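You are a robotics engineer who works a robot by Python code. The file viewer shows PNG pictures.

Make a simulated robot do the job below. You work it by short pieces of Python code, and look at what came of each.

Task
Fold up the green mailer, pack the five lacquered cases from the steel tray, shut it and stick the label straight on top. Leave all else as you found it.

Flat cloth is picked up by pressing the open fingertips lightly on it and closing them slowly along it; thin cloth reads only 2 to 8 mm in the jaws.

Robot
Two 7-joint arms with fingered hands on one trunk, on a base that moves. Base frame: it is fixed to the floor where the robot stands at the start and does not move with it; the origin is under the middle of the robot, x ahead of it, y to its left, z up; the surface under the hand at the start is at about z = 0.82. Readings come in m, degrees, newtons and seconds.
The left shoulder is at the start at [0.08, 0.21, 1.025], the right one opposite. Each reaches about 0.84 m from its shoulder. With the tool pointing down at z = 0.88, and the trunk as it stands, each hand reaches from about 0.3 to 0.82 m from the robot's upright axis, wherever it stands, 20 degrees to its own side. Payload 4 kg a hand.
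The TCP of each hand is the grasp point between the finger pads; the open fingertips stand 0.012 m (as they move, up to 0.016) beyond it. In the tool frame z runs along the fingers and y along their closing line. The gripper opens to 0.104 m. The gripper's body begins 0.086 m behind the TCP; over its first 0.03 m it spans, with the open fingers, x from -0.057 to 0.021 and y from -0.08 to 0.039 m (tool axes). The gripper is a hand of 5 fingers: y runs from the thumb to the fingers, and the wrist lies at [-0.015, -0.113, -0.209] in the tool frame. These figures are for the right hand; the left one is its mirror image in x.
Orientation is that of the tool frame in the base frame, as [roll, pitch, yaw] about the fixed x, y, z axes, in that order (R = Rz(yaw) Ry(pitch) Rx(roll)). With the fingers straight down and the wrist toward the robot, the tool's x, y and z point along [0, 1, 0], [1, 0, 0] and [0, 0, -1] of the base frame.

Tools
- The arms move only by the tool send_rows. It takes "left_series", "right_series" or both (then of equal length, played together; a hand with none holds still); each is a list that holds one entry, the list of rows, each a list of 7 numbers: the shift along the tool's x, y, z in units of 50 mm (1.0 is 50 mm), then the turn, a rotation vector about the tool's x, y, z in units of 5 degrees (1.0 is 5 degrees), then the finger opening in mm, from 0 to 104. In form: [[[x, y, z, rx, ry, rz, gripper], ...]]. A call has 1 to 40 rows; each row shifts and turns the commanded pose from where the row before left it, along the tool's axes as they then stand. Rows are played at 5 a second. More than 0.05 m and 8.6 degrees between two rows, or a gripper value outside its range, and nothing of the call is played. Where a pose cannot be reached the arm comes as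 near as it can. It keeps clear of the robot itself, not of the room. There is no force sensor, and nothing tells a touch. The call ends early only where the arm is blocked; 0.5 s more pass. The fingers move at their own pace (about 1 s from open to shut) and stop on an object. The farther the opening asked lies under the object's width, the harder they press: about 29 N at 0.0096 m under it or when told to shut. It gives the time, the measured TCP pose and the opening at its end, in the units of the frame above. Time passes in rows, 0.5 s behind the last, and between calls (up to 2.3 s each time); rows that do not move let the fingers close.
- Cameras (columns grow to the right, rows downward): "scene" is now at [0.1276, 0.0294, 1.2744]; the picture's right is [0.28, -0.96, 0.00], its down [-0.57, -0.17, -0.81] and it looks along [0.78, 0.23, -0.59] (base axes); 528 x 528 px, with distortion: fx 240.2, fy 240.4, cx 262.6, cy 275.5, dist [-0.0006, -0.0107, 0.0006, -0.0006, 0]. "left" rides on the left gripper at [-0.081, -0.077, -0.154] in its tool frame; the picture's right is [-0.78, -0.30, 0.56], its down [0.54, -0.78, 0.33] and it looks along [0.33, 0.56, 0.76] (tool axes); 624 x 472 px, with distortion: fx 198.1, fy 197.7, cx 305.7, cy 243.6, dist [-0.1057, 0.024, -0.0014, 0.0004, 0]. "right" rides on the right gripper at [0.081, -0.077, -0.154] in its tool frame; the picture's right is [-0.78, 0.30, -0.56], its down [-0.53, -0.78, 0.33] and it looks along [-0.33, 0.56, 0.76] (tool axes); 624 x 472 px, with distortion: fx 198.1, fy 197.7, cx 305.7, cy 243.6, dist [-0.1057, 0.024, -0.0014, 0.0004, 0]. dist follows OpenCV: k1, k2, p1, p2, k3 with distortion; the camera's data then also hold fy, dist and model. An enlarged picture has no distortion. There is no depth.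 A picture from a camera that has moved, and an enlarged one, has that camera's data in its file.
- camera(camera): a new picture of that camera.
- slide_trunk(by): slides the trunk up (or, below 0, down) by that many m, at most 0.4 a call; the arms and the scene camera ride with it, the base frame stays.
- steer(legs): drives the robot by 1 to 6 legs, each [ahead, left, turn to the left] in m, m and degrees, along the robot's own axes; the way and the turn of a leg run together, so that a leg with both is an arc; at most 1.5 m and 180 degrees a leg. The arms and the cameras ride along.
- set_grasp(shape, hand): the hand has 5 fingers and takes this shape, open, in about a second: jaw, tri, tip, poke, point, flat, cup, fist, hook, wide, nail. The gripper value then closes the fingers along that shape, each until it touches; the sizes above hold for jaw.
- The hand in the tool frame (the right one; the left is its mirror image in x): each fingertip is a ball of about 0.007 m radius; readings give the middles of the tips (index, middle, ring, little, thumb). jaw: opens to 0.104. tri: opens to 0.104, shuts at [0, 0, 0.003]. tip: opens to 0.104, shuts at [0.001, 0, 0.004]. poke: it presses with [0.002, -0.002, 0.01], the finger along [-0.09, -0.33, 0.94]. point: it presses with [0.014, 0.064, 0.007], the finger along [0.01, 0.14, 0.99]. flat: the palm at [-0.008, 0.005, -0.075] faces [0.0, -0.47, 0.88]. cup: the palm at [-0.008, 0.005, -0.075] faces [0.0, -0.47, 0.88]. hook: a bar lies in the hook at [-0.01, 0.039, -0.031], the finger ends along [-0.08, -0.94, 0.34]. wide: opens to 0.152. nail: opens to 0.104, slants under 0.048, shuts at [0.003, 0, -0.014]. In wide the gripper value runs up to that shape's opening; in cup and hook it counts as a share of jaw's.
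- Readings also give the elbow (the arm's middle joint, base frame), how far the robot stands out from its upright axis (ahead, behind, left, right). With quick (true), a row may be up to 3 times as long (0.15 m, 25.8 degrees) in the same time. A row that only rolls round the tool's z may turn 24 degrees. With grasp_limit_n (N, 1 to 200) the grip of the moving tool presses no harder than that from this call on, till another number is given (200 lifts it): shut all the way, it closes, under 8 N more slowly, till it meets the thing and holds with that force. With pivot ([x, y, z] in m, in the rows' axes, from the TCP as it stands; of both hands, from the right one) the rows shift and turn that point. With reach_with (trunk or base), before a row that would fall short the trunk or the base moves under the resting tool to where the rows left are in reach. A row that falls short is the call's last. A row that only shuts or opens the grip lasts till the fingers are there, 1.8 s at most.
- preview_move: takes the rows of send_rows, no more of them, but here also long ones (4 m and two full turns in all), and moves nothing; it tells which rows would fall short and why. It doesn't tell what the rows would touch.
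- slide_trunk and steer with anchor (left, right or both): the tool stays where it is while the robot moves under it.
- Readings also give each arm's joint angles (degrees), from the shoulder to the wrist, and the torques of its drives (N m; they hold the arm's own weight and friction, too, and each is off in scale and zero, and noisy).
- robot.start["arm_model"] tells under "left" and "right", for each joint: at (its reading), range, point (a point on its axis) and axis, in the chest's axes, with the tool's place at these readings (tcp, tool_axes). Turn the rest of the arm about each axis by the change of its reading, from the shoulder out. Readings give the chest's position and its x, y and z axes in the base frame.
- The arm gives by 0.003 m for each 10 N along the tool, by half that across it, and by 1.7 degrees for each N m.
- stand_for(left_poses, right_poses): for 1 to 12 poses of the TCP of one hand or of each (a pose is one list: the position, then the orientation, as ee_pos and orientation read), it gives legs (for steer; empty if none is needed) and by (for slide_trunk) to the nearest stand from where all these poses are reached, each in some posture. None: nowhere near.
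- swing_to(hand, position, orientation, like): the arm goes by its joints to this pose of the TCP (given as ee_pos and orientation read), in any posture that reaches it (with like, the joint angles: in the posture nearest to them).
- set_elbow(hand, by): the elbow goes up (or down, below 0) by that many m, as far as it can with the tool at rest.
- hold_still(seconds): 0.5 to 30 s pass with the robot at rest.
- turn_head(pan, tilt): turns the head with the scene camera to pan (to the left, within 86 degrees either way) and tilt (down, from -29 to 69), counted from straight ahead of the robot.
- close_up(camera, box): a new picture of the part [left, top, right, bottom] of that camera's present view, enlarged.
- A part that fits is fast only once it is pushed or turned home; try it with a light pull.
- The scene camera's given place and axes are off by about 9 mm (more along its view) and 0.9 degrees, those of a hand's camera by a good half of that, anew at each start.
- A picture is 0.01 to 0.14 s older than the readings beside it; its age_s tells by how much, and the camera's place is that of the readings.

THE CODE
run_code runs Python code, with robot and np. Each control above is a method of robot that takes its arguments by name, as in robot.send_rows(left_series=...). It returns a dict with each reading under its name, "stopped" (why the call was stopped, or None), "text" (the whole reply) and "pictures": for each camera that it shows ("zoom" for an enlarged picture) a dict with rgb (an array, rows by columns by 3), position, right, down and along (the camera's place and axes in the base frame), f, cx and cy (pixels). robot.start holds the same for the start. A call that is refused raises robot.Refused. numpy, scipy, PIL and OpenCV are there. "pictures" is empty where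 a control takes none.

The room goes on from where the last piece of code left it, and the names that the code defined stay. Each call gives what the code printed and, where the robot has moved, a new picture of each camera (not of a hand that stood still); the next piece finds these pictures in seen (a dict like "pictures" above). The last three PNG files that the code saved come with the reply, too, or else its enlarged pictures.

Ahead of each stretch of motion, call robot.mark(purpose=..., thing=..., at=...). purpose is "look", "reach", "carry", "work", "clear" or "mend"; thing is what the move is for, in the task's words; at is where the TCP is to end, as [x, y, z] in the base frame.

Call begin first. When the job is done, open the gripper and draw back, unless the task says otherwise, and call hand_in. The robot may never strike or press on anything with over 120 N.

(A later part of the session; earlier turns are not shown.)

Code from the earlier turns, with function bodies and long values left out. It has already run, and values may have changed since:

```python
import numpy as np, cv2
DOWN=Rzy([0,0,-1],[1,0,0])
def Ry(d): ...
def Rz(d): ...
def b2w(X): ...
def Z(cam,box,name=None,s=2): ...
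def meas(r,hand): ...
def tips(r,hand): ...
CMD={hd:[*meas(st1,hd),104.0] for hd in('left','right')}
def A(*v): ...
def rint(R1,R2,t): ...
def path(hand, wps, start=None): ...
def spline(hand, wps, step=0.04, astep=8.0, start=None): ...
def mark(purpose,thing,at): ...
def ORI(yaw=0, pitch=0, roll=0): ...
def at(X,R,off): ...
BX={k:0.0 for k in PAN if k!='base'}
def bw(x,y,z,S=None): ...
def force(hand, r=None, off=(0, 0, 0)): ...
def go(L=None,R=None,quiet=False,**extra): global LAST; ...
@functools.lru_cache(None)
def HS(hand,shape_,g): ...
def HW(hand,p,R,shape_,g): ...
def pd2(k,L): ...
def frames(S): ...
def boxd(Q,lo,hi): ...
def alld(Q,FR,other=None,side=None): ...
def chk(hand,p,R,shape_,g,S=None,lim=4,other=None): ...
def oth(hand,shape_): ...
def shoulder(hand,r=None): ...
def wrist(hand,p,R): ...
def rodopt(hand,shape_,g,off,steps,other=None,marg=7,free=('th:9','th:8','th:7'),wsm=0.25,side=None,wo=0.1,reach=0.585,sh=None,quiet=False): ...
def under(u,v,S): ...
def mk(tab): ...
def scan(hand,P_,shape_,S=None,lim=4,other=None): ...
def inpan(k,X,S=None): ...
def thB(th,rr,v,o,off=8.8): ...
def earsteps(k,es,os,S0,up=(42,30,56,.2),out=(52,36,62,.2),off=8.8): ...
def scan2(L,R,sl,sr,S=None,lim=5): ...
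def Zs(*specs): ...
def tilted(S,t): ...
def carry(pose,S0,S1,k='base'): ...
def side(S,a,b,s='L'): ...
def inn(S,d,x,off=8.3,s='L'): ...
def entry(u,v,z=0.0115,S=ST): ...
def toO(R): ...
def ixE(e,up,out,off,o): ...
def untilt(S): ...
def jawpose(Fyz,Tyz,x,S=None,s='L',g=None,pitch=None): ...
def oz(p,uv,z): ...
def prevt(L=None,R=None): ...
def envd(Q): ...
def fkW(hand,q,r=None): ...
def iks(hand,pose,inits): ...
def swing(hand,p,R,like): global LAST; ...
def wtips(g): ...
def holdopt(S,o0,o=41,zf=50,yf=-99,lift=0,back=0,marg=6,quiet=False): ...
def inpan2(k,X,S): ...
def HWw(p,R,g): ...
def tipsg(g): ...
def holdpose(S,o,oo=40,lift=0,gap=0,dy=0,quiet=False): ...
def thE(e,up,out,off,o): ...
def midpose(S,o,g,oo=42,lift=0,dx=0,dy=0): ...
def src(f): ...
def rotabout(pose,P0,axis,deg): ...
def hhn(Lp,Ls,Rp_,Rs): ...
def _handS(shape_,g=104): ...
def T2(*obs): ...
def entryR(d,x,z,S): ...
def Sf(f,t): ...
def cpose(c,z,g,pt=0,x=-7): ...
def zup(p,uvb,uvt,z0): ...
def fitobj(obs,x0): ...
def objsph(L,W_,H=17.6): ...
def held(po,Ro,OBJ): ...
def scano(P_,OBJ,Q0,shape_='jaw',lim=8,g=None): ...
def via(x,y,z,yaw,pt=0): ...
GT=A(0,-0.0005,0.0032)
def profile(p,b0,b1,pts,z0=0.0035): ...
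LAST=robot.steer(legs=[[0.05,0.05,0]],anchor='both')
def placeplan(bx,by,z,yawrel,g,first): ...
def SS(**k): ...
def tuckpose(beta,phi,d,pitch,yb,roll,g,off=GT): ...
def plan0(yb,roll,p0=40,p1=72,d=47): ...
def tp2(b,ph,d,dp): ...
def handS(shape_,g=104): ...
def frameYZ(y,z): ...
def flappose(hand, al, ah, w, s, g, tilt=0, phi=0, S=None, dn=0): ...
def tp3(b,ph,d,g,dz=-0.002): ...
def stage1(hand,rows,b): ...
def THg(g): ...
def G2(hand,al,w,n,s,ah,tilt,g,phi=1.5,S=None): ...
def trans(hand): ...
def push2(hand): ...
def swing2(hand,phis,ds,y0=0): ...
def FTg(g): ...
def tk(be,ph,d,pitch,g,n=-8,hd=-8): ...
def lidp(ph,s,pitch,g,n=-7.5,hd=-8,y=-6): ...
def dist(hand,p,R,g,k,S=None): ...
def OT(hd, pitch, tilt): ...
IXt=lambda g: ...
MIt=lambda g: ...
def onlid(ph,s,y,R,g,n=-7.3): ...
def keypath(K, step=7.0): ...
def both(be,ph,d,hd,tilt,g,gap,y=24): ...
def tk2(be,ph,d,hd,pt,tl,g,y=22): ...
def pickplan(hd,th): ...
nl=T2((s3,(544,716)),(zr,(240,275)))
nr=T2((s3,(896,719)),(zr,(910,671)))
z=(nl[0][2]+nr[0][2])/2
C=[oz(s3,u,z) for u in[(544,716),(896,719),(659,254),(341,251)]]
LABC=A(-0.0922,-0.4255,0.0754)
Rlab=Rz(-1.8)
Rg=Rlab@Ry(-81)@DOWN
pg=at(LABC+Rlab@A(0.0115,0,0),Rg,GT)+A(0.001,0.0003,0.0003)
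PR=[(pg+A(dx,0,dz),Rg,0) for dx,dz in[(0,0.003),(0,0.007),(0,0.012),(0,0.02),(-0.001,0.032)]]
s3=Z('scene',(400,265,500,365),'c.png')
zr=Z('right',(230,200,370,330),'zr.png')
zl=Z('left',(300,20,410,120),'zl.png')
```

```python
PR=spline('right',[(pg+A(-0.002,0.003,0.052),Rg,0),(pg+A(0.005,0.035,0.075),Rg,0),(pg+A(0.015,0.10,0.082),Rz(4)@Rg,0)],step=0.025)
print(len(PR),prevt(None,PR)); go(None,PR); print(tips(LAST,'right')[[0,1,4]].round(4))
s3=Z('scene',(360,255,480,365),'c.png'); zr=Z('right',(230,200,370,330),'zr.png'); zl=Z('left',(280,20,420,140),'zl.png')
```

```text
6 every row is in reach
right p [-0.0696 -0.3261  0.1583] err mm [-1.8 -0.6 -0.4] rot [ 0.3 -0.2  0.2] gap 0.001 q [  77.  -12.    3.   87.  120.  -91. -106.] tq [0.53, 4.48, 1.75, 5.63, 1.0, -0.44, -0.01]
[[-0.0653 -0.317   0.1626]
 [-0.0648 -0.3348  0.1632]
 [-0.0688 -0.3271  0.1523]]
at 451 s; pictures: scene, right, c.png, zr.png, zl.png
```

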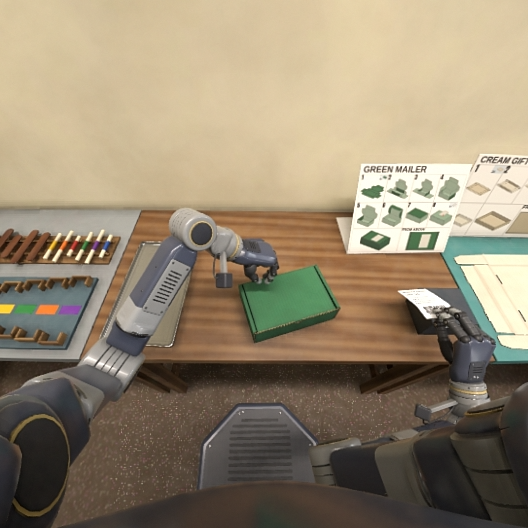

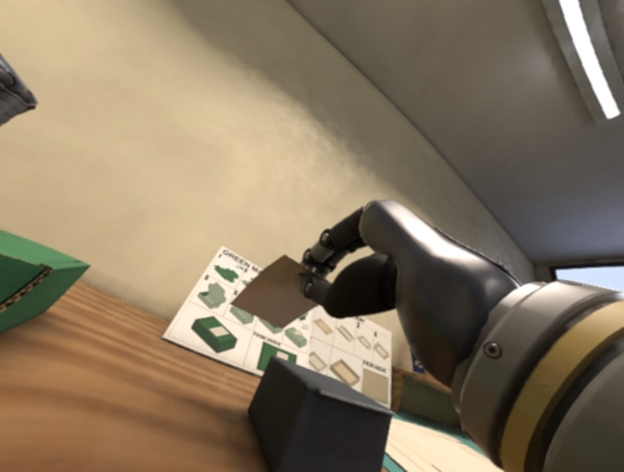

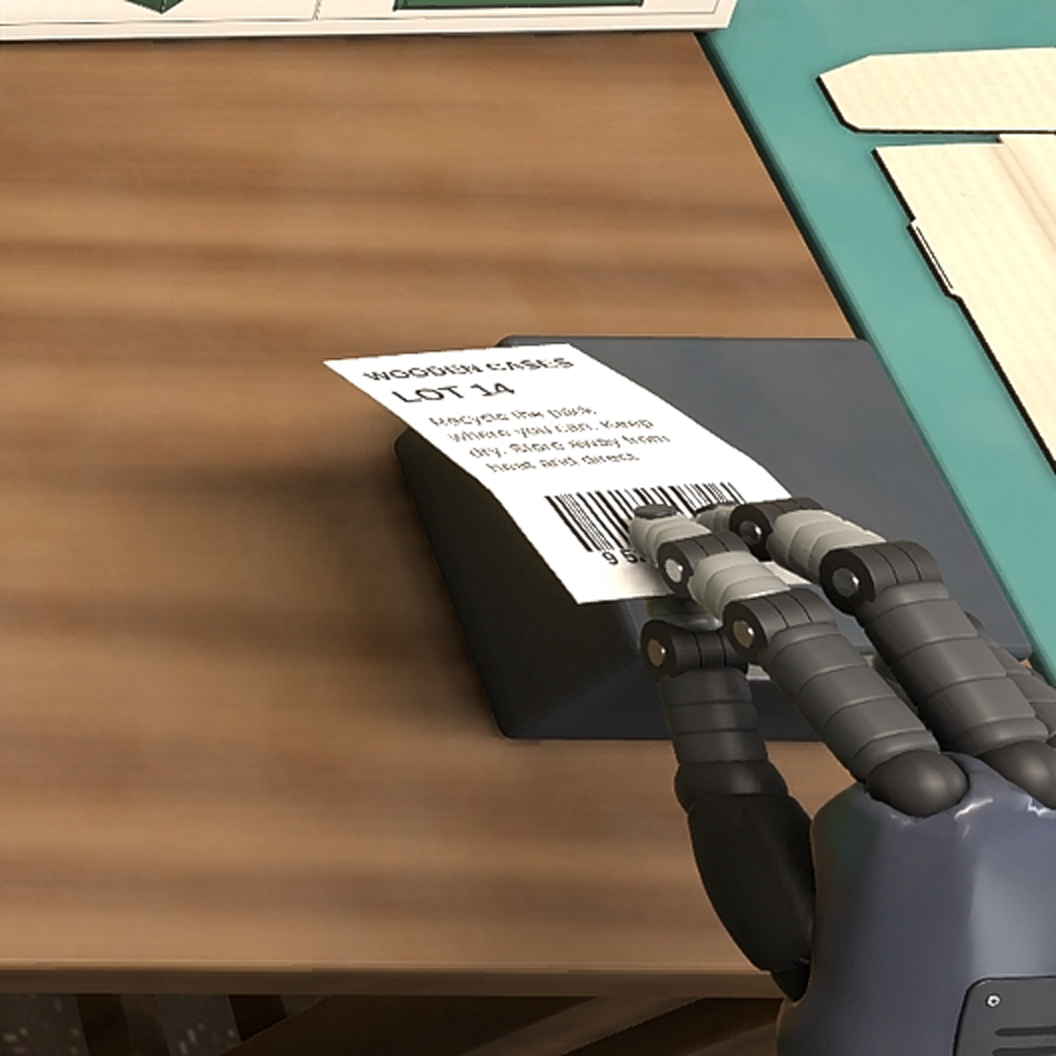

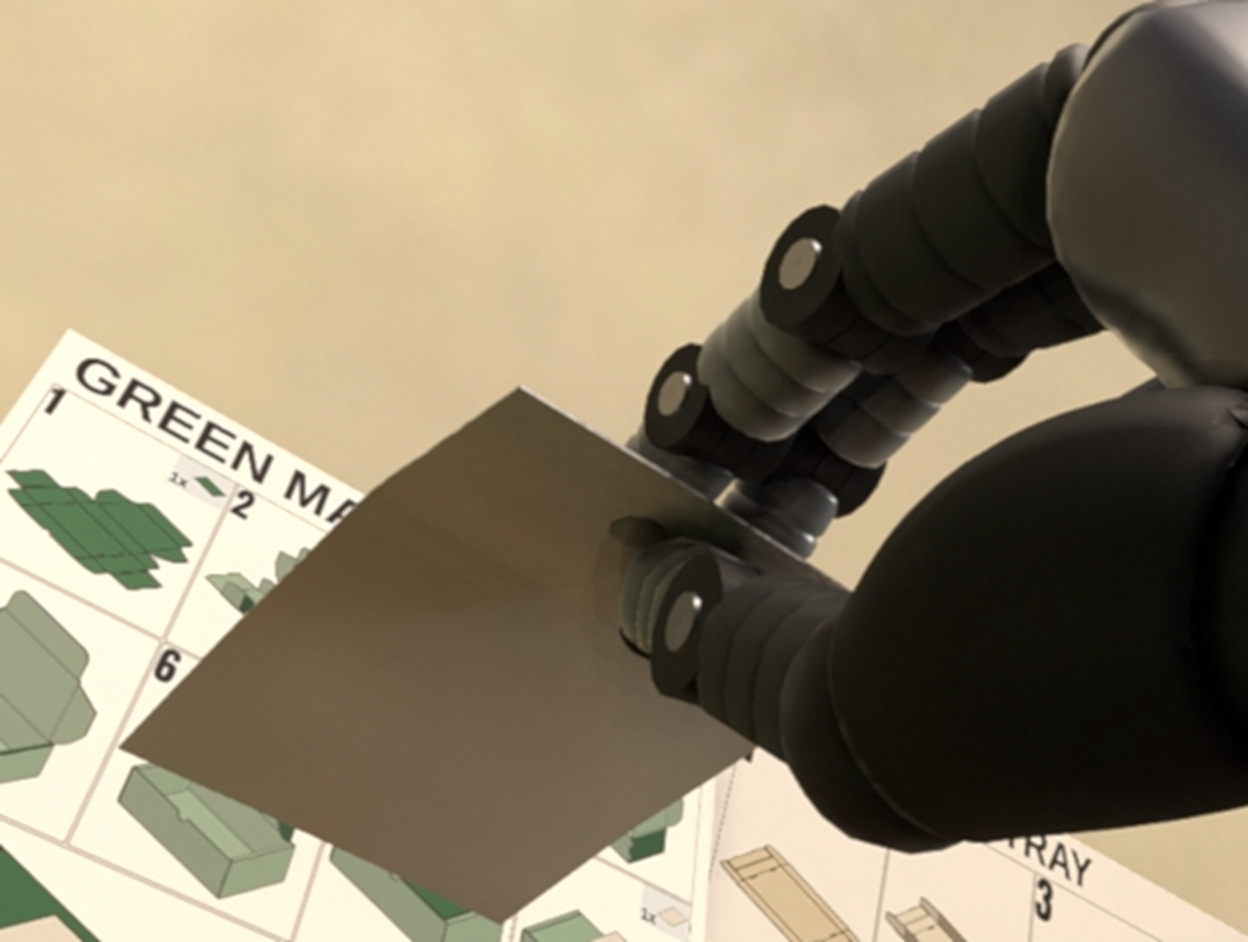

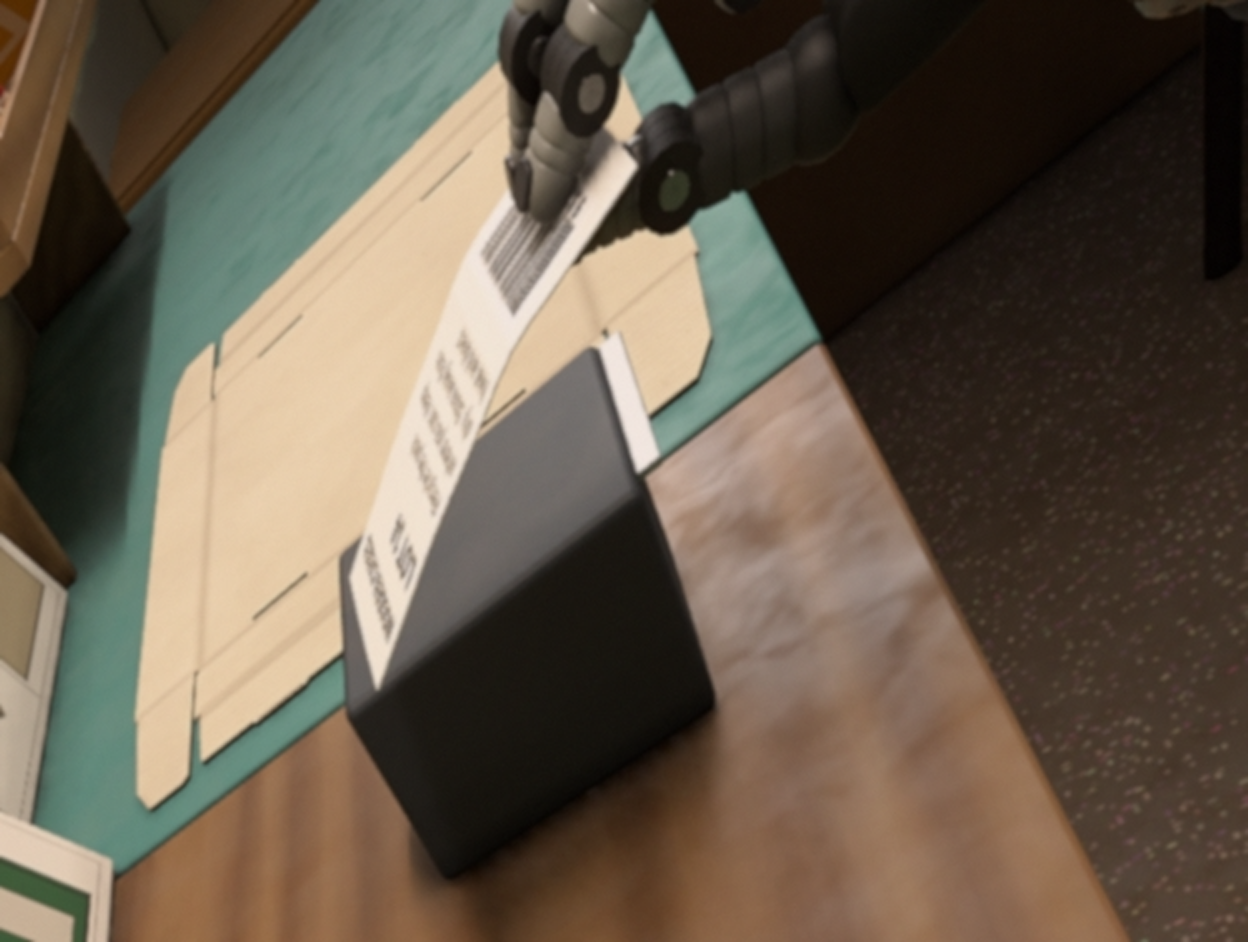

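```python
pm,Rm=meas(LAST,'right')
NL=T2((s3,(580,603)),(zr,(520,386))); HL=T2((s3,(490,489)),(zr,(372,490))); FL=T2((s3,(325,361)),(zr,(120,747))); FRr=T2((s3,(570,344)),(zr,(503,923)))
print(NL,HL,FL,FRr,sep='\n')
print(T2((zl,(638,166)),(zr,(520,386))),T2((zl,(511,349)),(zr,(372,490))),T2((zl,(377,686)),(zr,(120,747))),T2((zl,(349,575)),(zr,(503,923))))
a=HL[0]-NL[0]; b=FL[0]-HL[0]; c_=FL[0]-FRr[0]
for v in(a,b,c_): print(np.linalg.norm(v).round(4),np.degrees(np.arctan2(v[1],v[0])).round(1),np.degrees(np.arcsin(v[2]/np.linalg.norm(v))).round(1))
print(toO(Rm))
LH={k:Rm.T@(v[0]-pm) for k,v in dict(NL=NL,HL=HL,FL=FL,FR=FRr).items()}; print(LH)
```

```text
(array([-0.0805, -0.2889,  0.1616]), array([0.3, 0.3]))
(array([-0.0433, -0.2864,  0.1513]), array([0.7, 0.7]))
(array([ 0.0204, -0.2829,  0.1105]), array([0.2, 0.2]))
(array([ 0.0252, -0.3591,  0.1109]), array([0.3, 0.3]))
(array([-0.0815, -0.289 ,  0.1617]), array([0.2, 0.2])) (array([-0.045 , -0.2868,  0.1516]), array([0.4, 0.4])) (array([ 0.018 , -0.283 ,  0.1111]), array([0.6, 0.6])) (array([ 0.0236, -0.3589,  0.1114]), array([0.5, 0.5]))
0.0387 3.8 -15.4
0.0757 3.1 -32.7
0.0763 93.6 -0.3
(np.float64(2.353907717578577), np.float64(81.2), np.float64(0.29999999999999405))
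{'NL': array([ 0.0376,  0.0016, -0.0097]), 'HL': array([ 0.0385, -0.0028,  0.0287]), 'FL': array([ 0.0392, -0.0334,  0.0979]), 'FR': array([-0.0371, -0.0324,  0.0995])}
at 451 s; pictures: none, as the robot has not moved
```

```python
zs=Z('scene',(235,245,355,355),'zs.png'); zl=Z('left',(270,150,470,360),'zl.png')
```

```text
at 451 s; pictures: zs.png, zl.png
```

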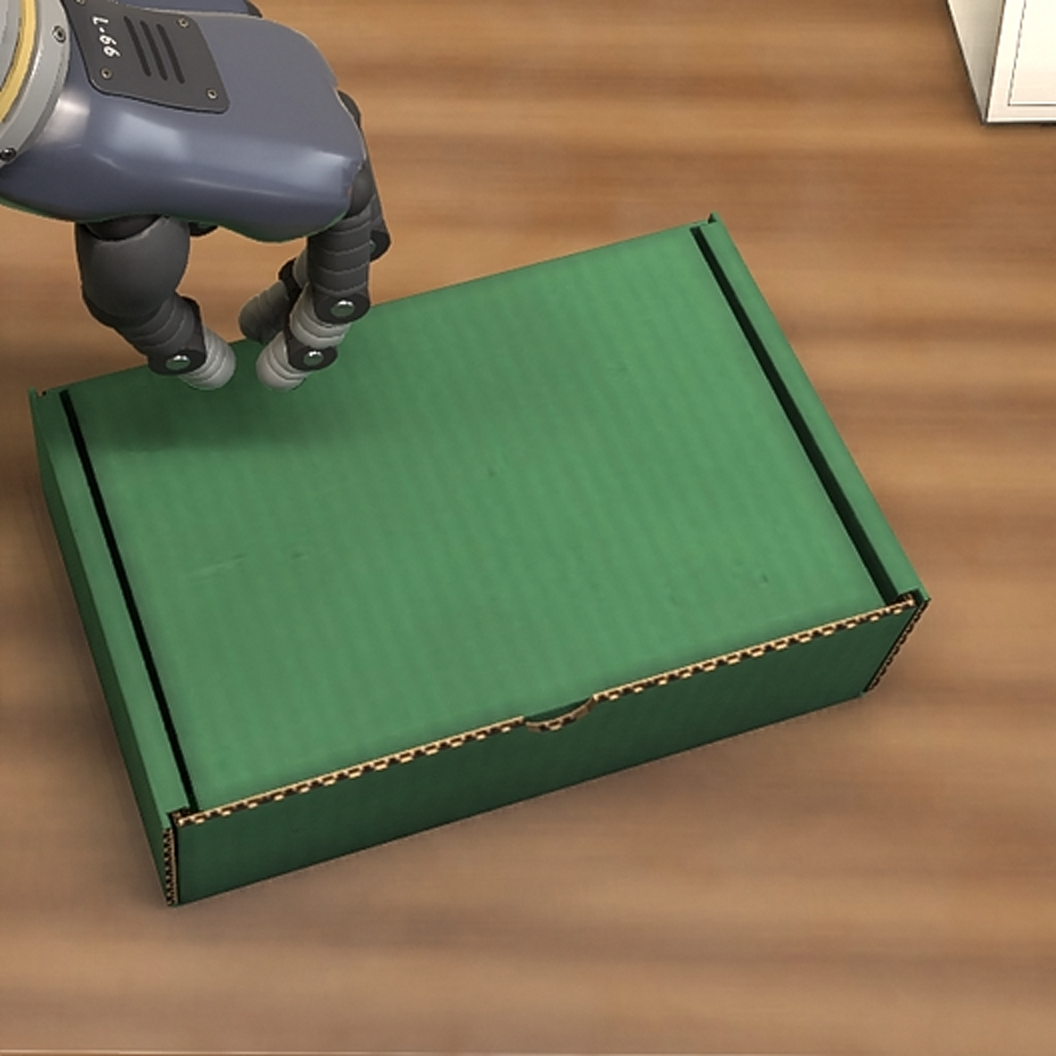

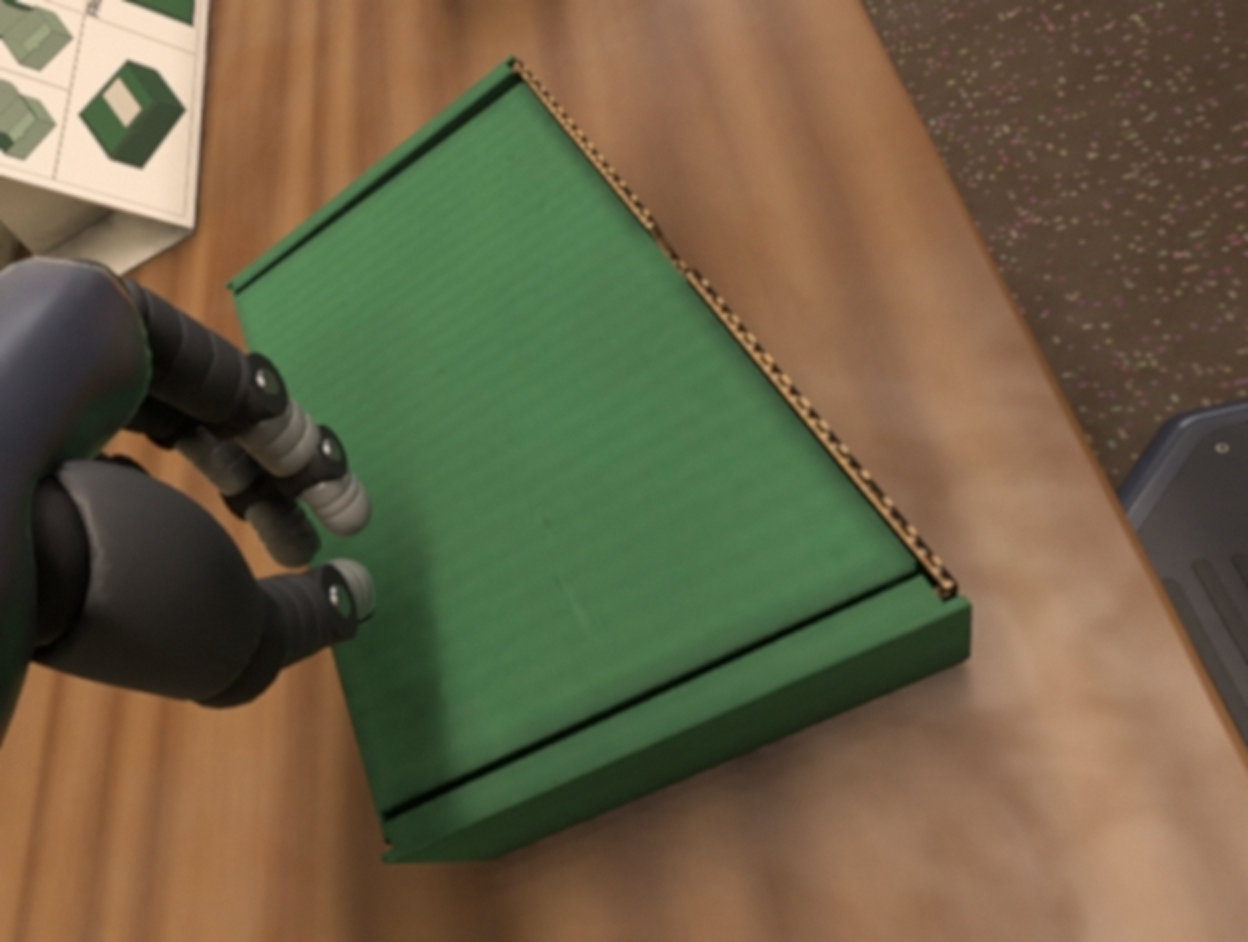

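```python
cs={'BL':T2((zs,(69,391)),(zl,(386,815))),'BR':T2((zs,(691,228)),(zl,(236,294))),'FL':T2((zs,(199,806)),(zl,(917,568))),'FR':T2((zs,(886,603)),(zl,(522,80))),'n1':T2((zs,(523,721)),(zl,(685,270))),'n2':T2((zs,(593,700)),(zl,(654,230)))}
for k,v in cs.items(): print(k,v)
P_={k:oz(zs,u,z) for k,u,z in[('BL',(69,391),0.073),('BR',(691,228),0.073),('FL',(199,806),0.069),('FR',(886,603),0.069),('wl',(177,821),0.0703),('wr',(915,600),0.0703)]}
yw=[np.degrees(np.arctan2(*(P_[a]-P_[b])[[1,0]]))-o for a,b,o in[('BL','BR',90),('wl','wr',90),('BL','FL',0),('BR','FR',0)]]; print(np.round(yw,2),{k:inpan('base',v) for k,v in P_.items()})
BX['yaw']=float(np.mean(yw)); BX['lid']=91.2
Fm=(LH['FL']+LH['FR'])/2   # middle of the far edge in the hand
def Rlabel(pitch,dy=0): return Rz(BX['yaw']-1.1+dy)@Ry(-pitch)@DOWN
R1=Rlabel(81); p1_=bw(0.057,-0.02,0.0725+0.008)-R1@Fm
cR=CMD['right']
PR=spline('right',[(A(-0.04,-0.19,0.16),rint(cR[1],R1,0.55),0),(p1_+A(-0.002,-0.012,0.014),R1,0),(p1_,R1,0)],step=0.03)
scan2(None,PR,'tri','tri',lim=8); print(len(PR),prevt(None,PR),p1_)
mark('carry','label',p1_)
go(None,PR); print(b2w(np.array(LAST['right_elbow'])).round(3))
zs=Z('scene',(235,245,355,355),'zs.png'); zl=Z('left',(270,130,470,340),'zl.png'); zr=Z('right',(200,200,370,350),'zr.png')
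```

```text
BL (array([0.0674, 0.1192, 0.0708]), array([1.3, 1.3]))
BR (array([ 0.1274, -0.0868,  0.0744]), array([1., 1.]))
FL (array([-0.0711,  0.0792,  0.0755]), array([0.4, 0.4]))
FR (array([-0.0101, -0.1262,  0.0718]), array([1.1, 1.1]))
n1 (array([-0.0459, -0.0143,  0.0745]), array([0.5, 0.5]))
n2 (array([-0.0398, -0.035 ,  0.0721]), array([0.7, 0.7]))
[16.82 16.58 16.44 16.42] {'BL': array([ 71. , 107.1,  71. ]), 'BR': array([  71.2, -108.2,   71. ]), 'FL': array([-70.7, 107.9,  67. ]), 'FR': array([ -72. , -107.4,   67. ]), 'wl': array([-73.5, 115.2,  68.3]), 'wr': array([ -74.2, -115.5,   68.3])}
11 every row is in reach [ 0.002  -0.0326  0.1284]
right p [ 0.0001 -0.0304  0.1279] err mm [-2.   2.2 -0.5] rot [-0.1  0.2 -0. ] gap 0.0008 q [  74.  -43.  -24.   91.  110.  -85. -137.] tq [0.7, -3.01, -0.16, 5.2, 0.65, -0.72, 0.02]
[-0.392  0.071  0.217]
at 454 s; pictures: scene, right, zs.png, zl.png, zr.png
```

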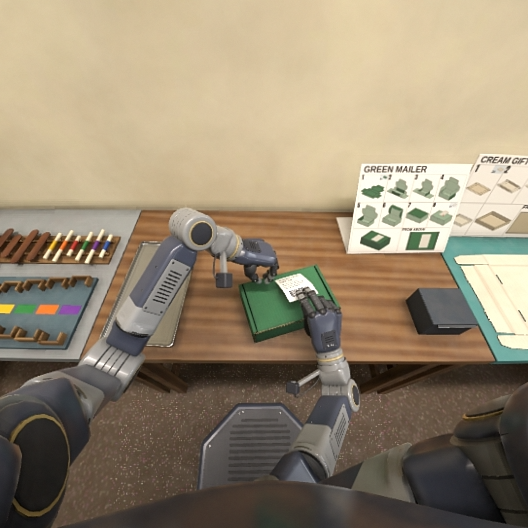

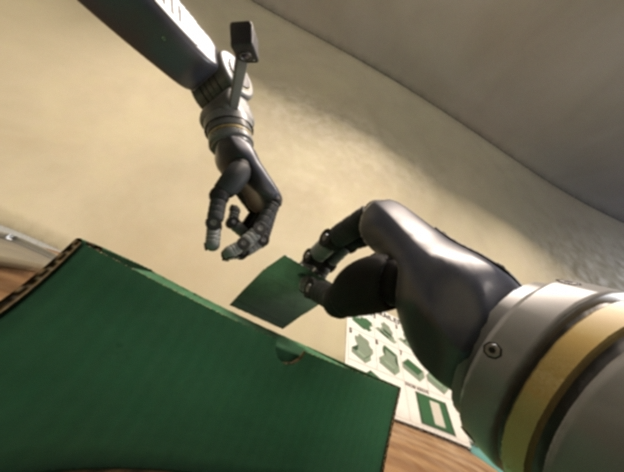

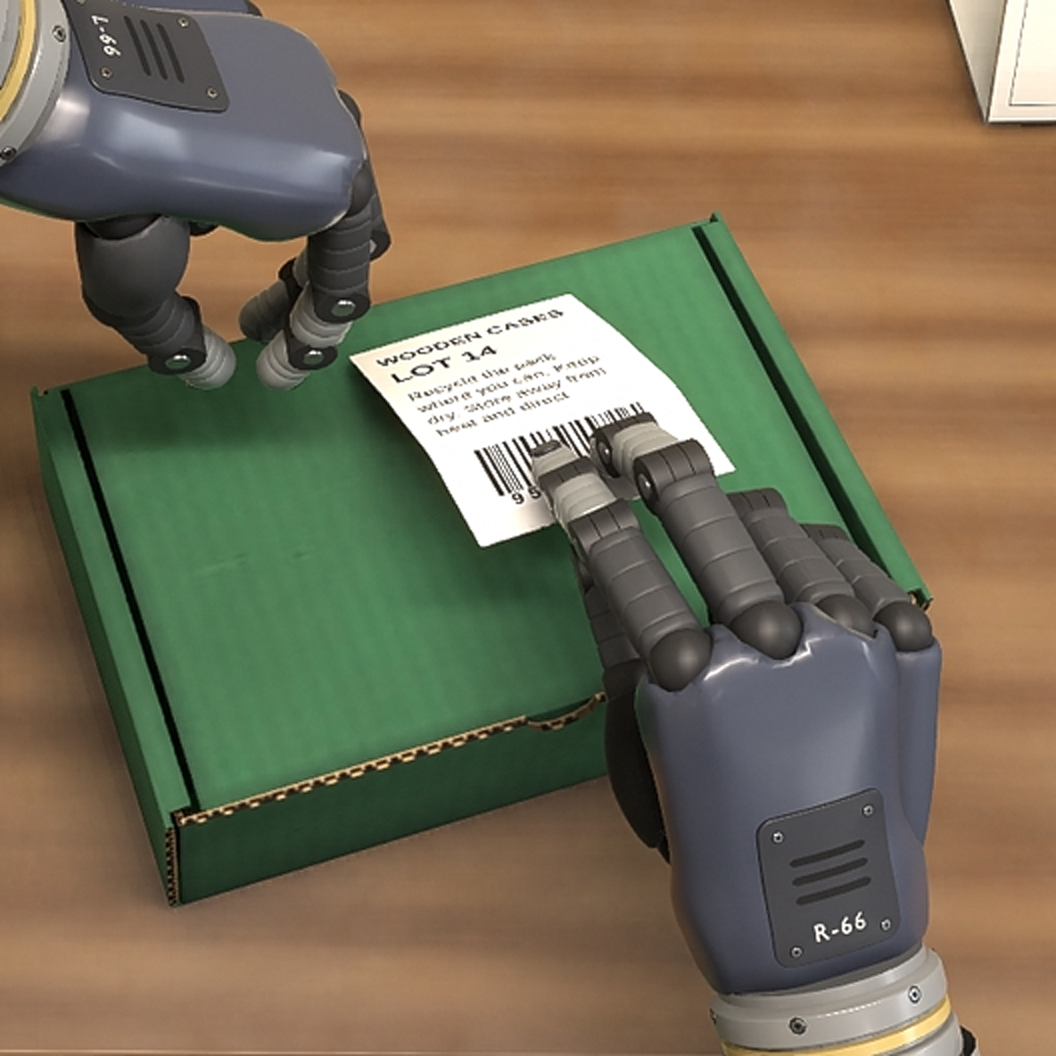

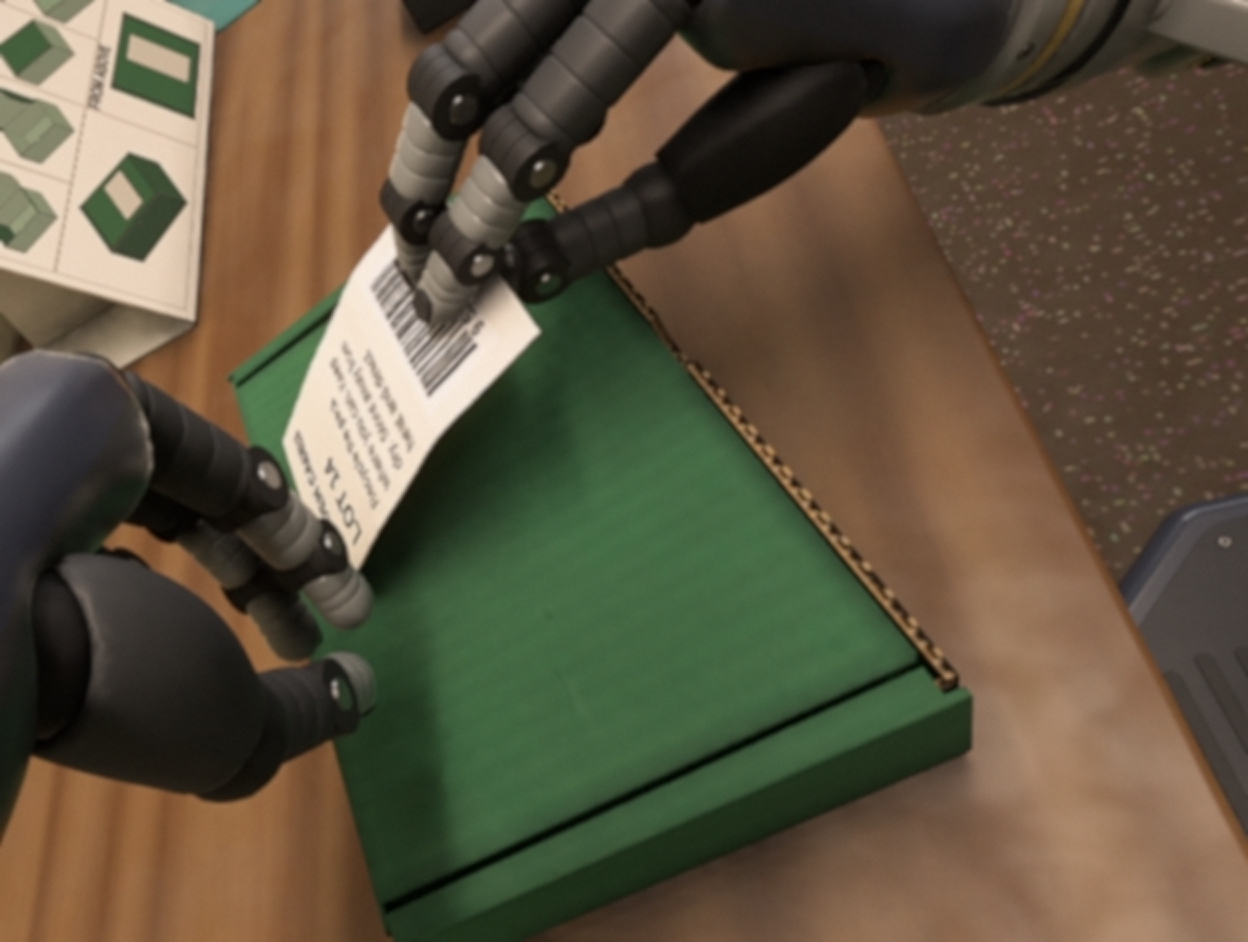

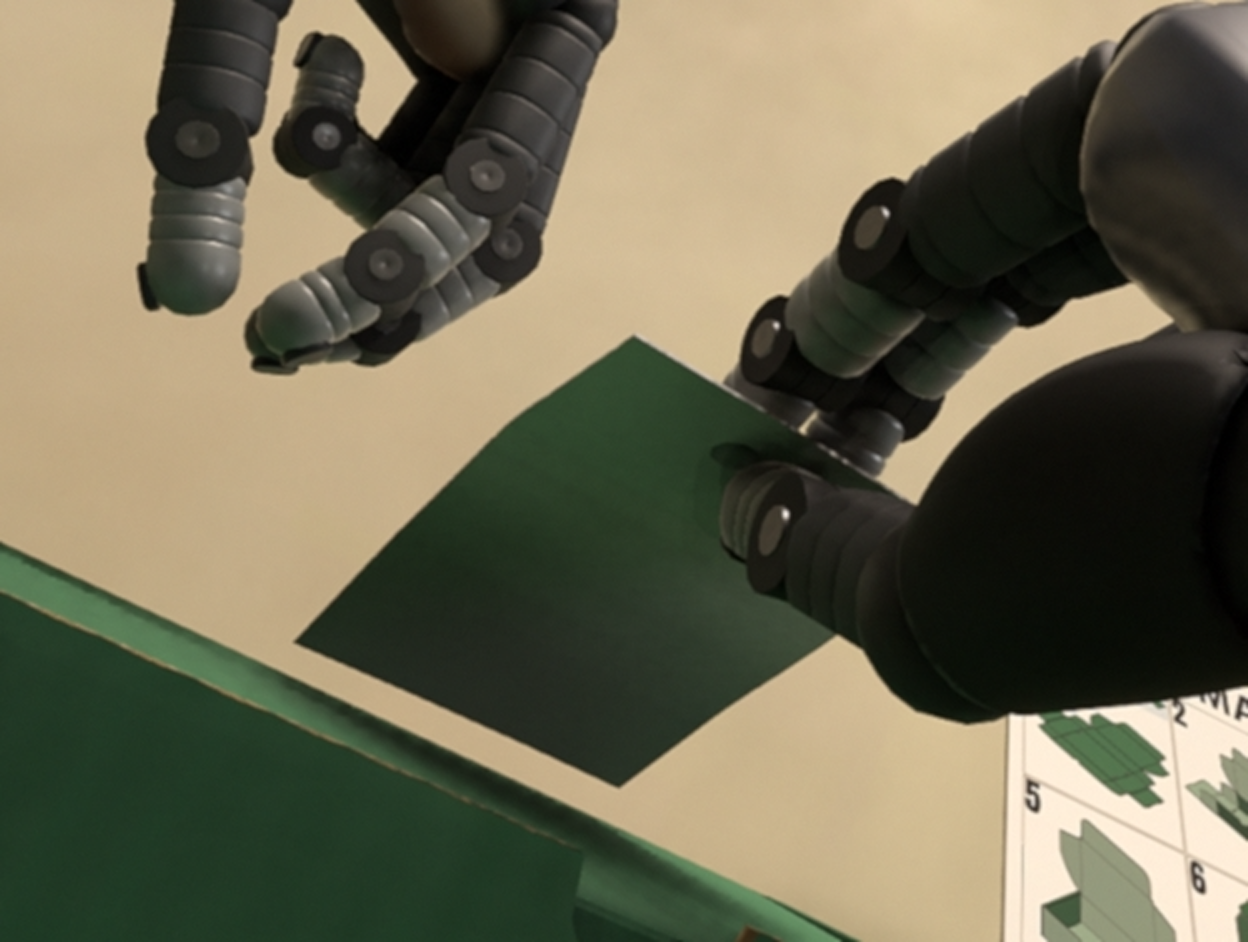

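```python
pm,Rm=meas(LAST,'right')
FL=T2((zs,(350,356)),(zr,(295,642))); FRr=T2((zs,(570,294)),(zr,(619,787))); NL=T2((zs,(481,547)),(zr,(634,336))); HL=T2((zs,(436,470)),(zr,(515,420)))
for k,v in dict(FL=FL,FR=FRr,NL=NL,HL=HL).items(): print(k,inpan('base',v[0])+A(0,0,2),v[1])
NR=oz(zs,(735,470),NL[0][2]); print(inpan('base',NR))
f=lambda v:np.degrees(np.arctan2(v[1],v[0])).round(2)
print('yaw rel',f(FL[0]-FRr[0])-90-BX['yaw'],f(FL[0]-NL[0])-BX['yaw'],f(NL[0]-NR)-90-BX['yaw'],f(FRr[0]-NR)-BX['yaw'])
print('lid back edge',inpan('base',oz(zs,(70,389),0.073)),inpan('base',oz(zs,(693,228),0.073)),'front wall',inpan('base',oz(zs,(179,820),0.0703)))
Hh=Rm.T@((HL[0]+(FRr[0]-FL[0])/2)-pm); Nh=Rm.T@((NL[0]+NR)/2-pm); print(Hh,Nh,np.linalg.norm(Hh-Nh),np.linalg.norm(FL[0]-HL[0]))
```

```text
FL [53.1 20.6 79.3] [0.2 0.2]
FR [ 53.9 -54.8  80.7] [0.2 0.2]
NL [-46.6  20.9 130.9] [0.2 0.2]
HL [-15.   21.4 120.4] [0.5 0.5]
[-45.1 -55.6 128.9]
yaw rel 0.6358385941067723 -0.17416140589322993 1.1258385941067672 0.46583859410677064
lid back edge [ 71.1 107.4  71. ] [  71.3 -108.    71. ] front wall [-73.8 114.9  68.3]
[ 0.0007 -0.0032  0.0228] [-0.0009  0.0014 -0.0096] 0.032749471867539466 0.07949625526366925
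at 454 s; pictures: none, as the robot has not moved
```

```python
Hh=A(0.0005,0.0014,-0.0096)+0.038*A(0,-0.115,0.993)
def lay(a,b,dz=0):
    R=Rlabel(96.6-b,-0.5); Hw=bw(0.057-0.0764*np.cos(np.radians(a)),-0.02,0.0731+dz+0.0764*np.sin(np.radians(a)))
    return (Hw-R@Hh+A(0.0015,-0.0015,0),R,0)
PR=[lay(33,15.4,0.003),lay(31,17),lay(26,22),lay(20,28),lay(14,34),lay(8.5,39),lay(4,42.5),lay(0,45)]
print([w[0].round(3) for w in PR[:2]],CMD['right'][0].round(3)); scan2(None,PR,'tri','tri',lim=8); print(prevt(None,PR))
mark('carry','label',PR[-1][0])
go(None,PR); print(force('right'),tips(LAST,'right')[[0,1,4]].round(4))
zs=Z('scene',(235,245,355,355),'zs.png'); zl=Z('left',(270,130,470,340),'zl.png'); zr=Z('right',(200,180,370,330),'zr.png')
```

```text
[array([ 0.005, -0.034,  0.125]), array([ 0.003, -0.035,  0.12 ])] [ 0.002 -0.033  0.128]
7 L [0.047 0.066 0.128]  | R [-0.    -0.036  0.093] th:9-lid 7 | hh 69
every row is in reach
right p [-0.0017 -0.0341  0.0928] err mm [-1.4  1.9 -0.1] rot [-0.1 -0.   0.1] gap 0.0007 q [  74.  -52.  -24.  111.   80.  -66. -120.] tq [0.47, -3.8, -0.34, 5.66, 1.12, -0.5, -0.09]
[ 0.1 -1.4 -0.6] [[ 0.0018 -0.0239  0.0942]
 [ 0.0066 -0.0419  0.0948]
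 [-0.0037 -0.0358  0.0873]]
at 456 s; pictures: scene, right, zs.png, zl.png, zr.png
```

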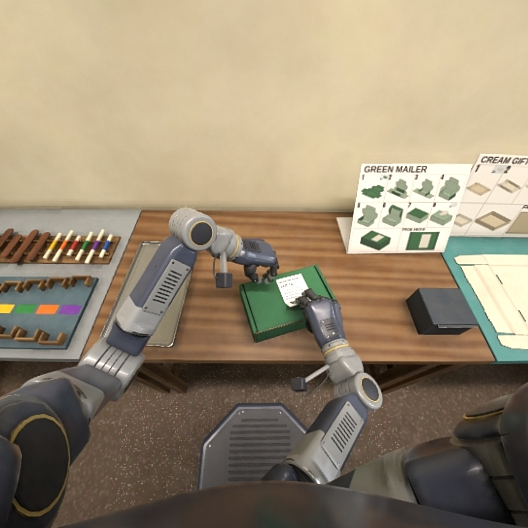

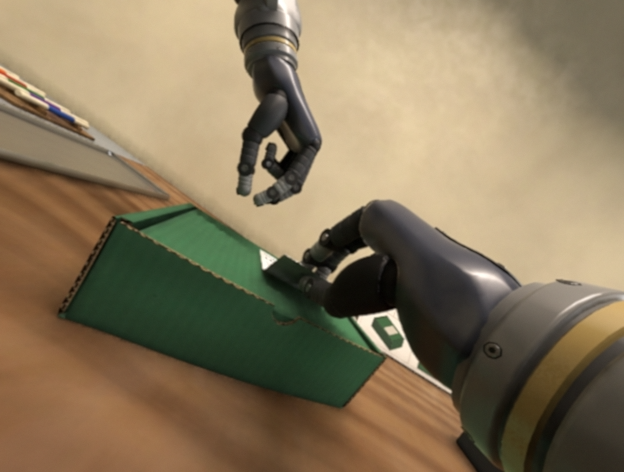

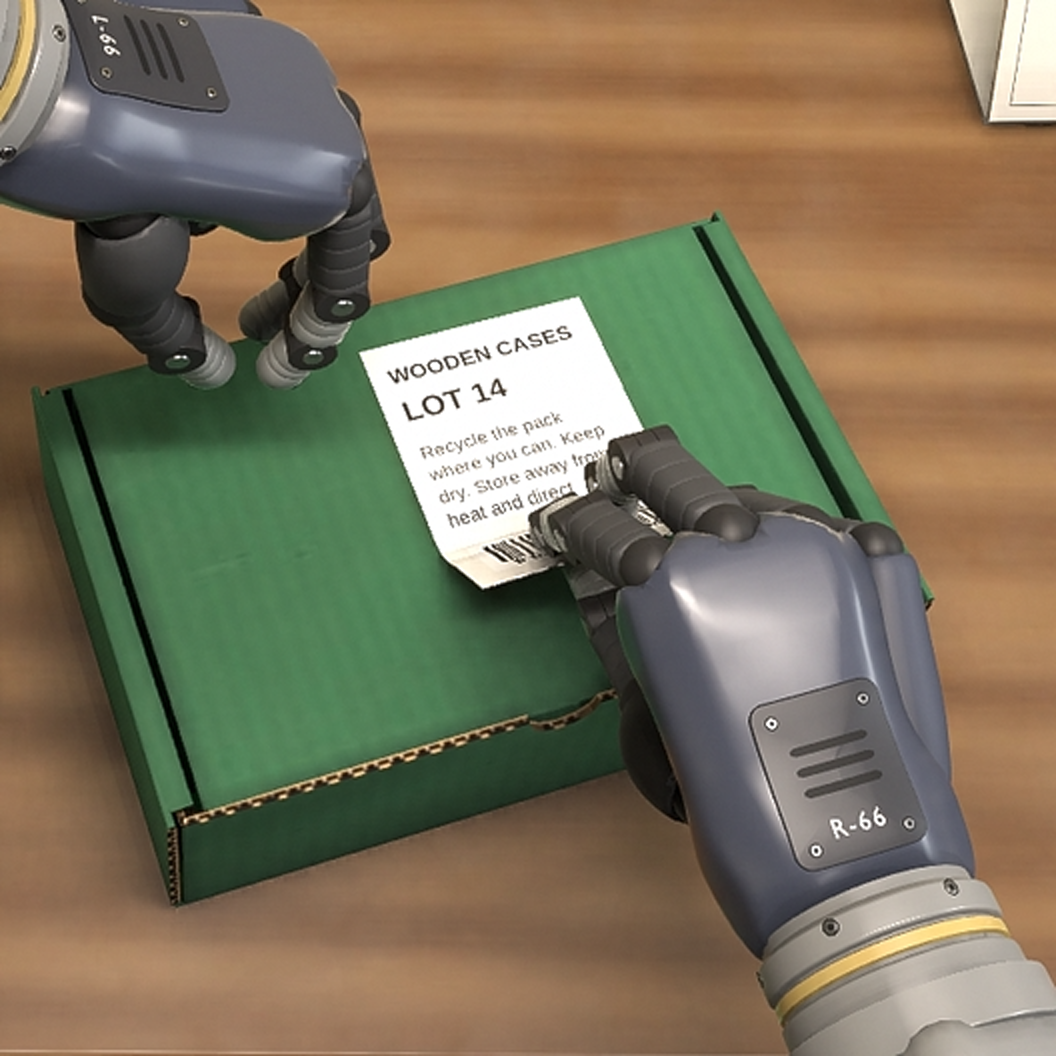

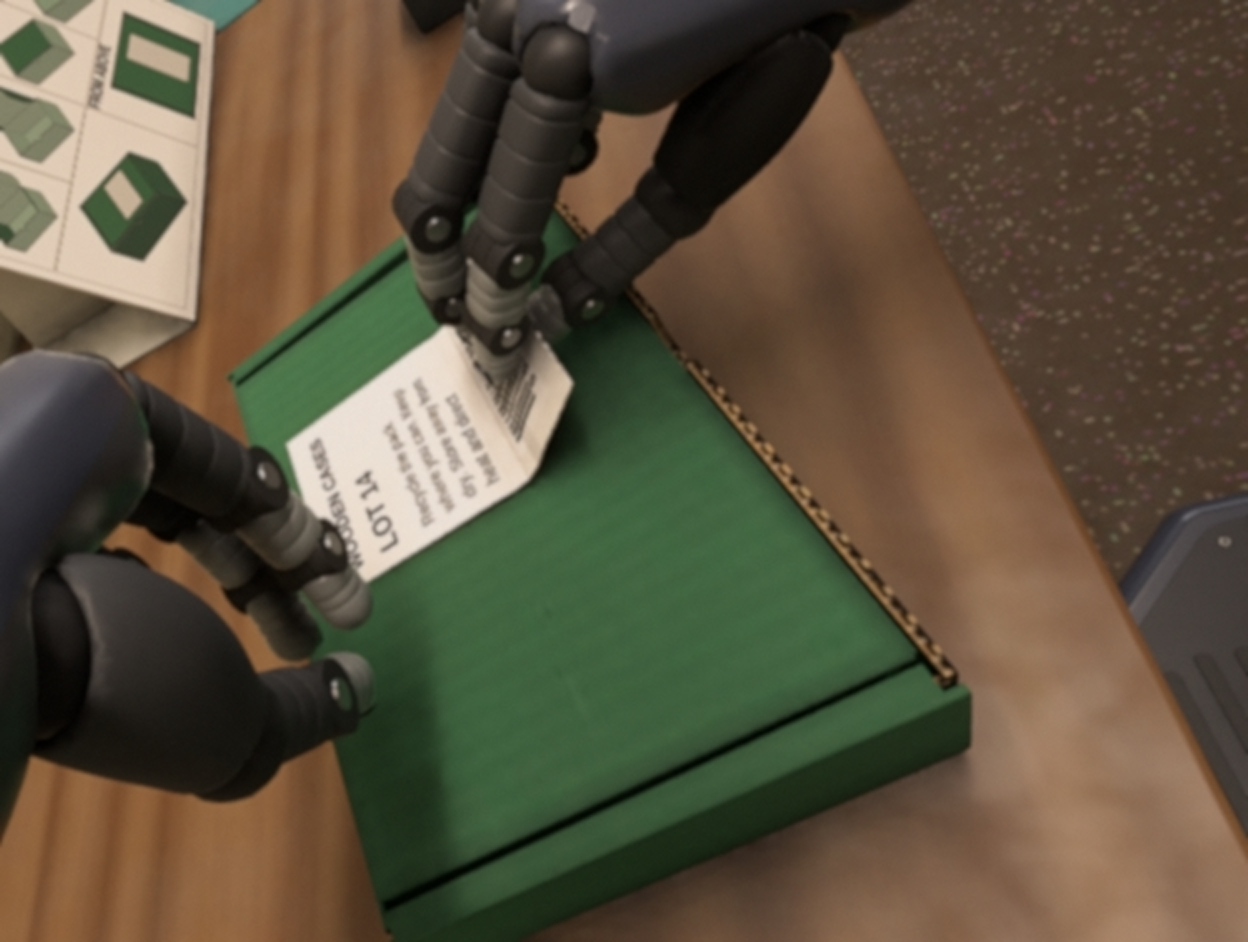

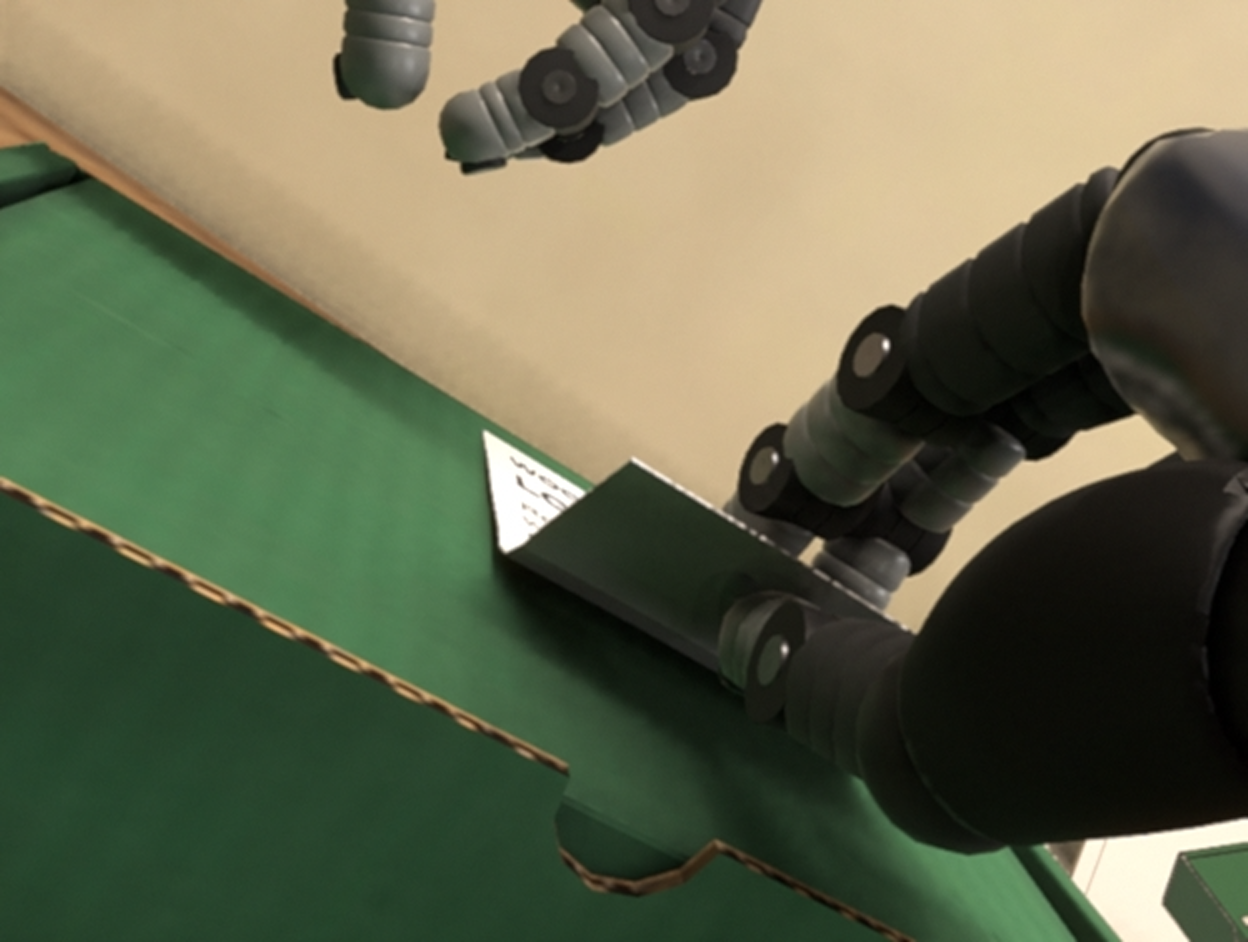

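```python
a=oz(zs,(359,352),0.073); b=oz(zs,(579,297),0.073); c_=T2((zs,(444,555)),(zr,(503,552)))[0]; c2=oz(zs,(444,555),0.0725)
bl=oz(zs,(71,389),0.073); br=oz(zs,(694,228),0.073); fl=oz(zs,(201,804),0.069)
print(inpan('base',a),inpan('base',b),inpan('base',c_),inpan('base',c2)); print('far edge vs lid edge',f(a-b)-f(bl-br),'side',f(a-c2)-f(bl-fl))
print(LAST['left_fingertips'],LAST['left_finger_gap'])
Rp=ORI(BX['yaw']-90,0,0)
def press(x,y,dz,R=None,g=4): 
    R=Rp if R is None else R; zt=0.0731-(0.0747-x)*0.021
    return (at(bw(x,y,zt+0.0072+dz),R,A(0,0.002,0.0035))+A(0.0012,-0.0015,-0.0025),R,g)
PL=spline('left',[press(0.026,0.0,0.028),press(0.024,-0.02,0.008)],step=0.025)+[press(0.024,-0.02,0.002),press(0.024,-0.02,-0.002),press(0.024,-0.02,-0.004),press(0.024,-0.02,-0.004)]
scan2(PL,None,'tri','tri',lim=1); print(len(PL),prevt(PL),hhn(PL[-1],'tri',(*meas(LAST,'right'),0),'tri'))
```

```text
[57.5 15.8 71. ] [ 56.6 -60.1  71. ] [-19.3  16.5  71.9] [-18.7  15.4  70.5]
far edge vs lid edge -0.730000000000004 side 0.41000000000000014
[[-0.0081, 0.0085, 0.004], [0.009, 0.0091, 0.0039], [0.0254, -0.007, -0.0553], [0.0365, -0.0079, -0.0613], [0.0001, -0.01, 0.0029]] 0.0053
4 L [ 0.06  -0.016  0.082] f1:9-lid -1 | R [-0.002 -0.034  0.093]  | hh 35
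5 L [ 0.06  -0.016  0.078] f1:9-lid -5 | R [-0.002 -0.034  0.093]  | hh 35
6 L [ 0.06  -0.016  0.076] f1:9-lid -7 | R [-0.002 -0.034  0.093]  | hh 36
7 L [ 0.06  -0.016  0.076] f1:9-lid -7 | R [-0.002 -0.034  0.093]  | hh 36
8 every row is in reach 36 Lf0:6 Rf1:9
at 456 s; pictures: scene
```

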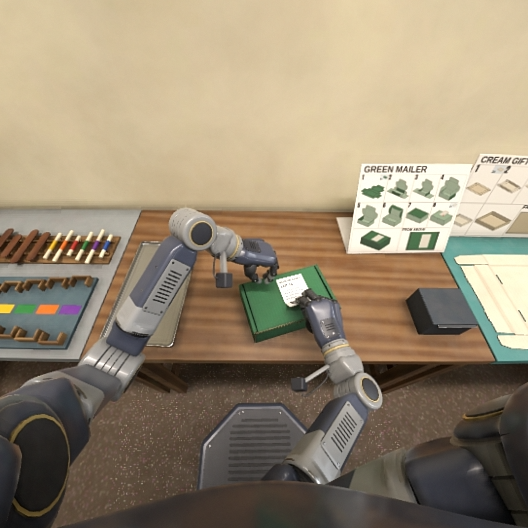

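```python
Rp=ORI(BX['yaw']-90,4,0)
PL=spline('left',[press(0.024,0.0,0.028),press(0.022,-0.024,0.008)],step=0.025)+[press(0.022,-0.024,0.002),press(0.022,-0.024,-0.002),press(0.022,-0.024,-0.004),press(0.022,-0.024,-0.004)]
mark('work','label',PL[-1][0])
go(PL); print(force('left'),force('right'),[inpan('base',t)+A(0,0,2) for t in tips(LAST,'left')[[0,1,4]]])
zs=Z('scene',(235,245,355,355),'zs.png'); zr=Z('right',(200,180,370,330),'zr.png')
```

```text
left p [ 0.0567 -0.0194  0.0842] err mm [-2.2  0.7  8.2] rot [-0.4 -0.1  0.1] gap 0.0039 q [  7.  37. -50.  84.  48. -70. -28.] tq [0.12, 7.87, 0.17, 0.51, -0.35, 0.02, -0.13]
[  1.3  -1.5 -10.2] [ 1.6 -0.4 -1.5] [array([ 12.7, -31. ,  80.9]), array([ 29.8, -31.6,  81. ]), array([ 20.9, -13.1,  81.3])]
at 458 s; pictures: scene, left, zs.png, zr.png
```

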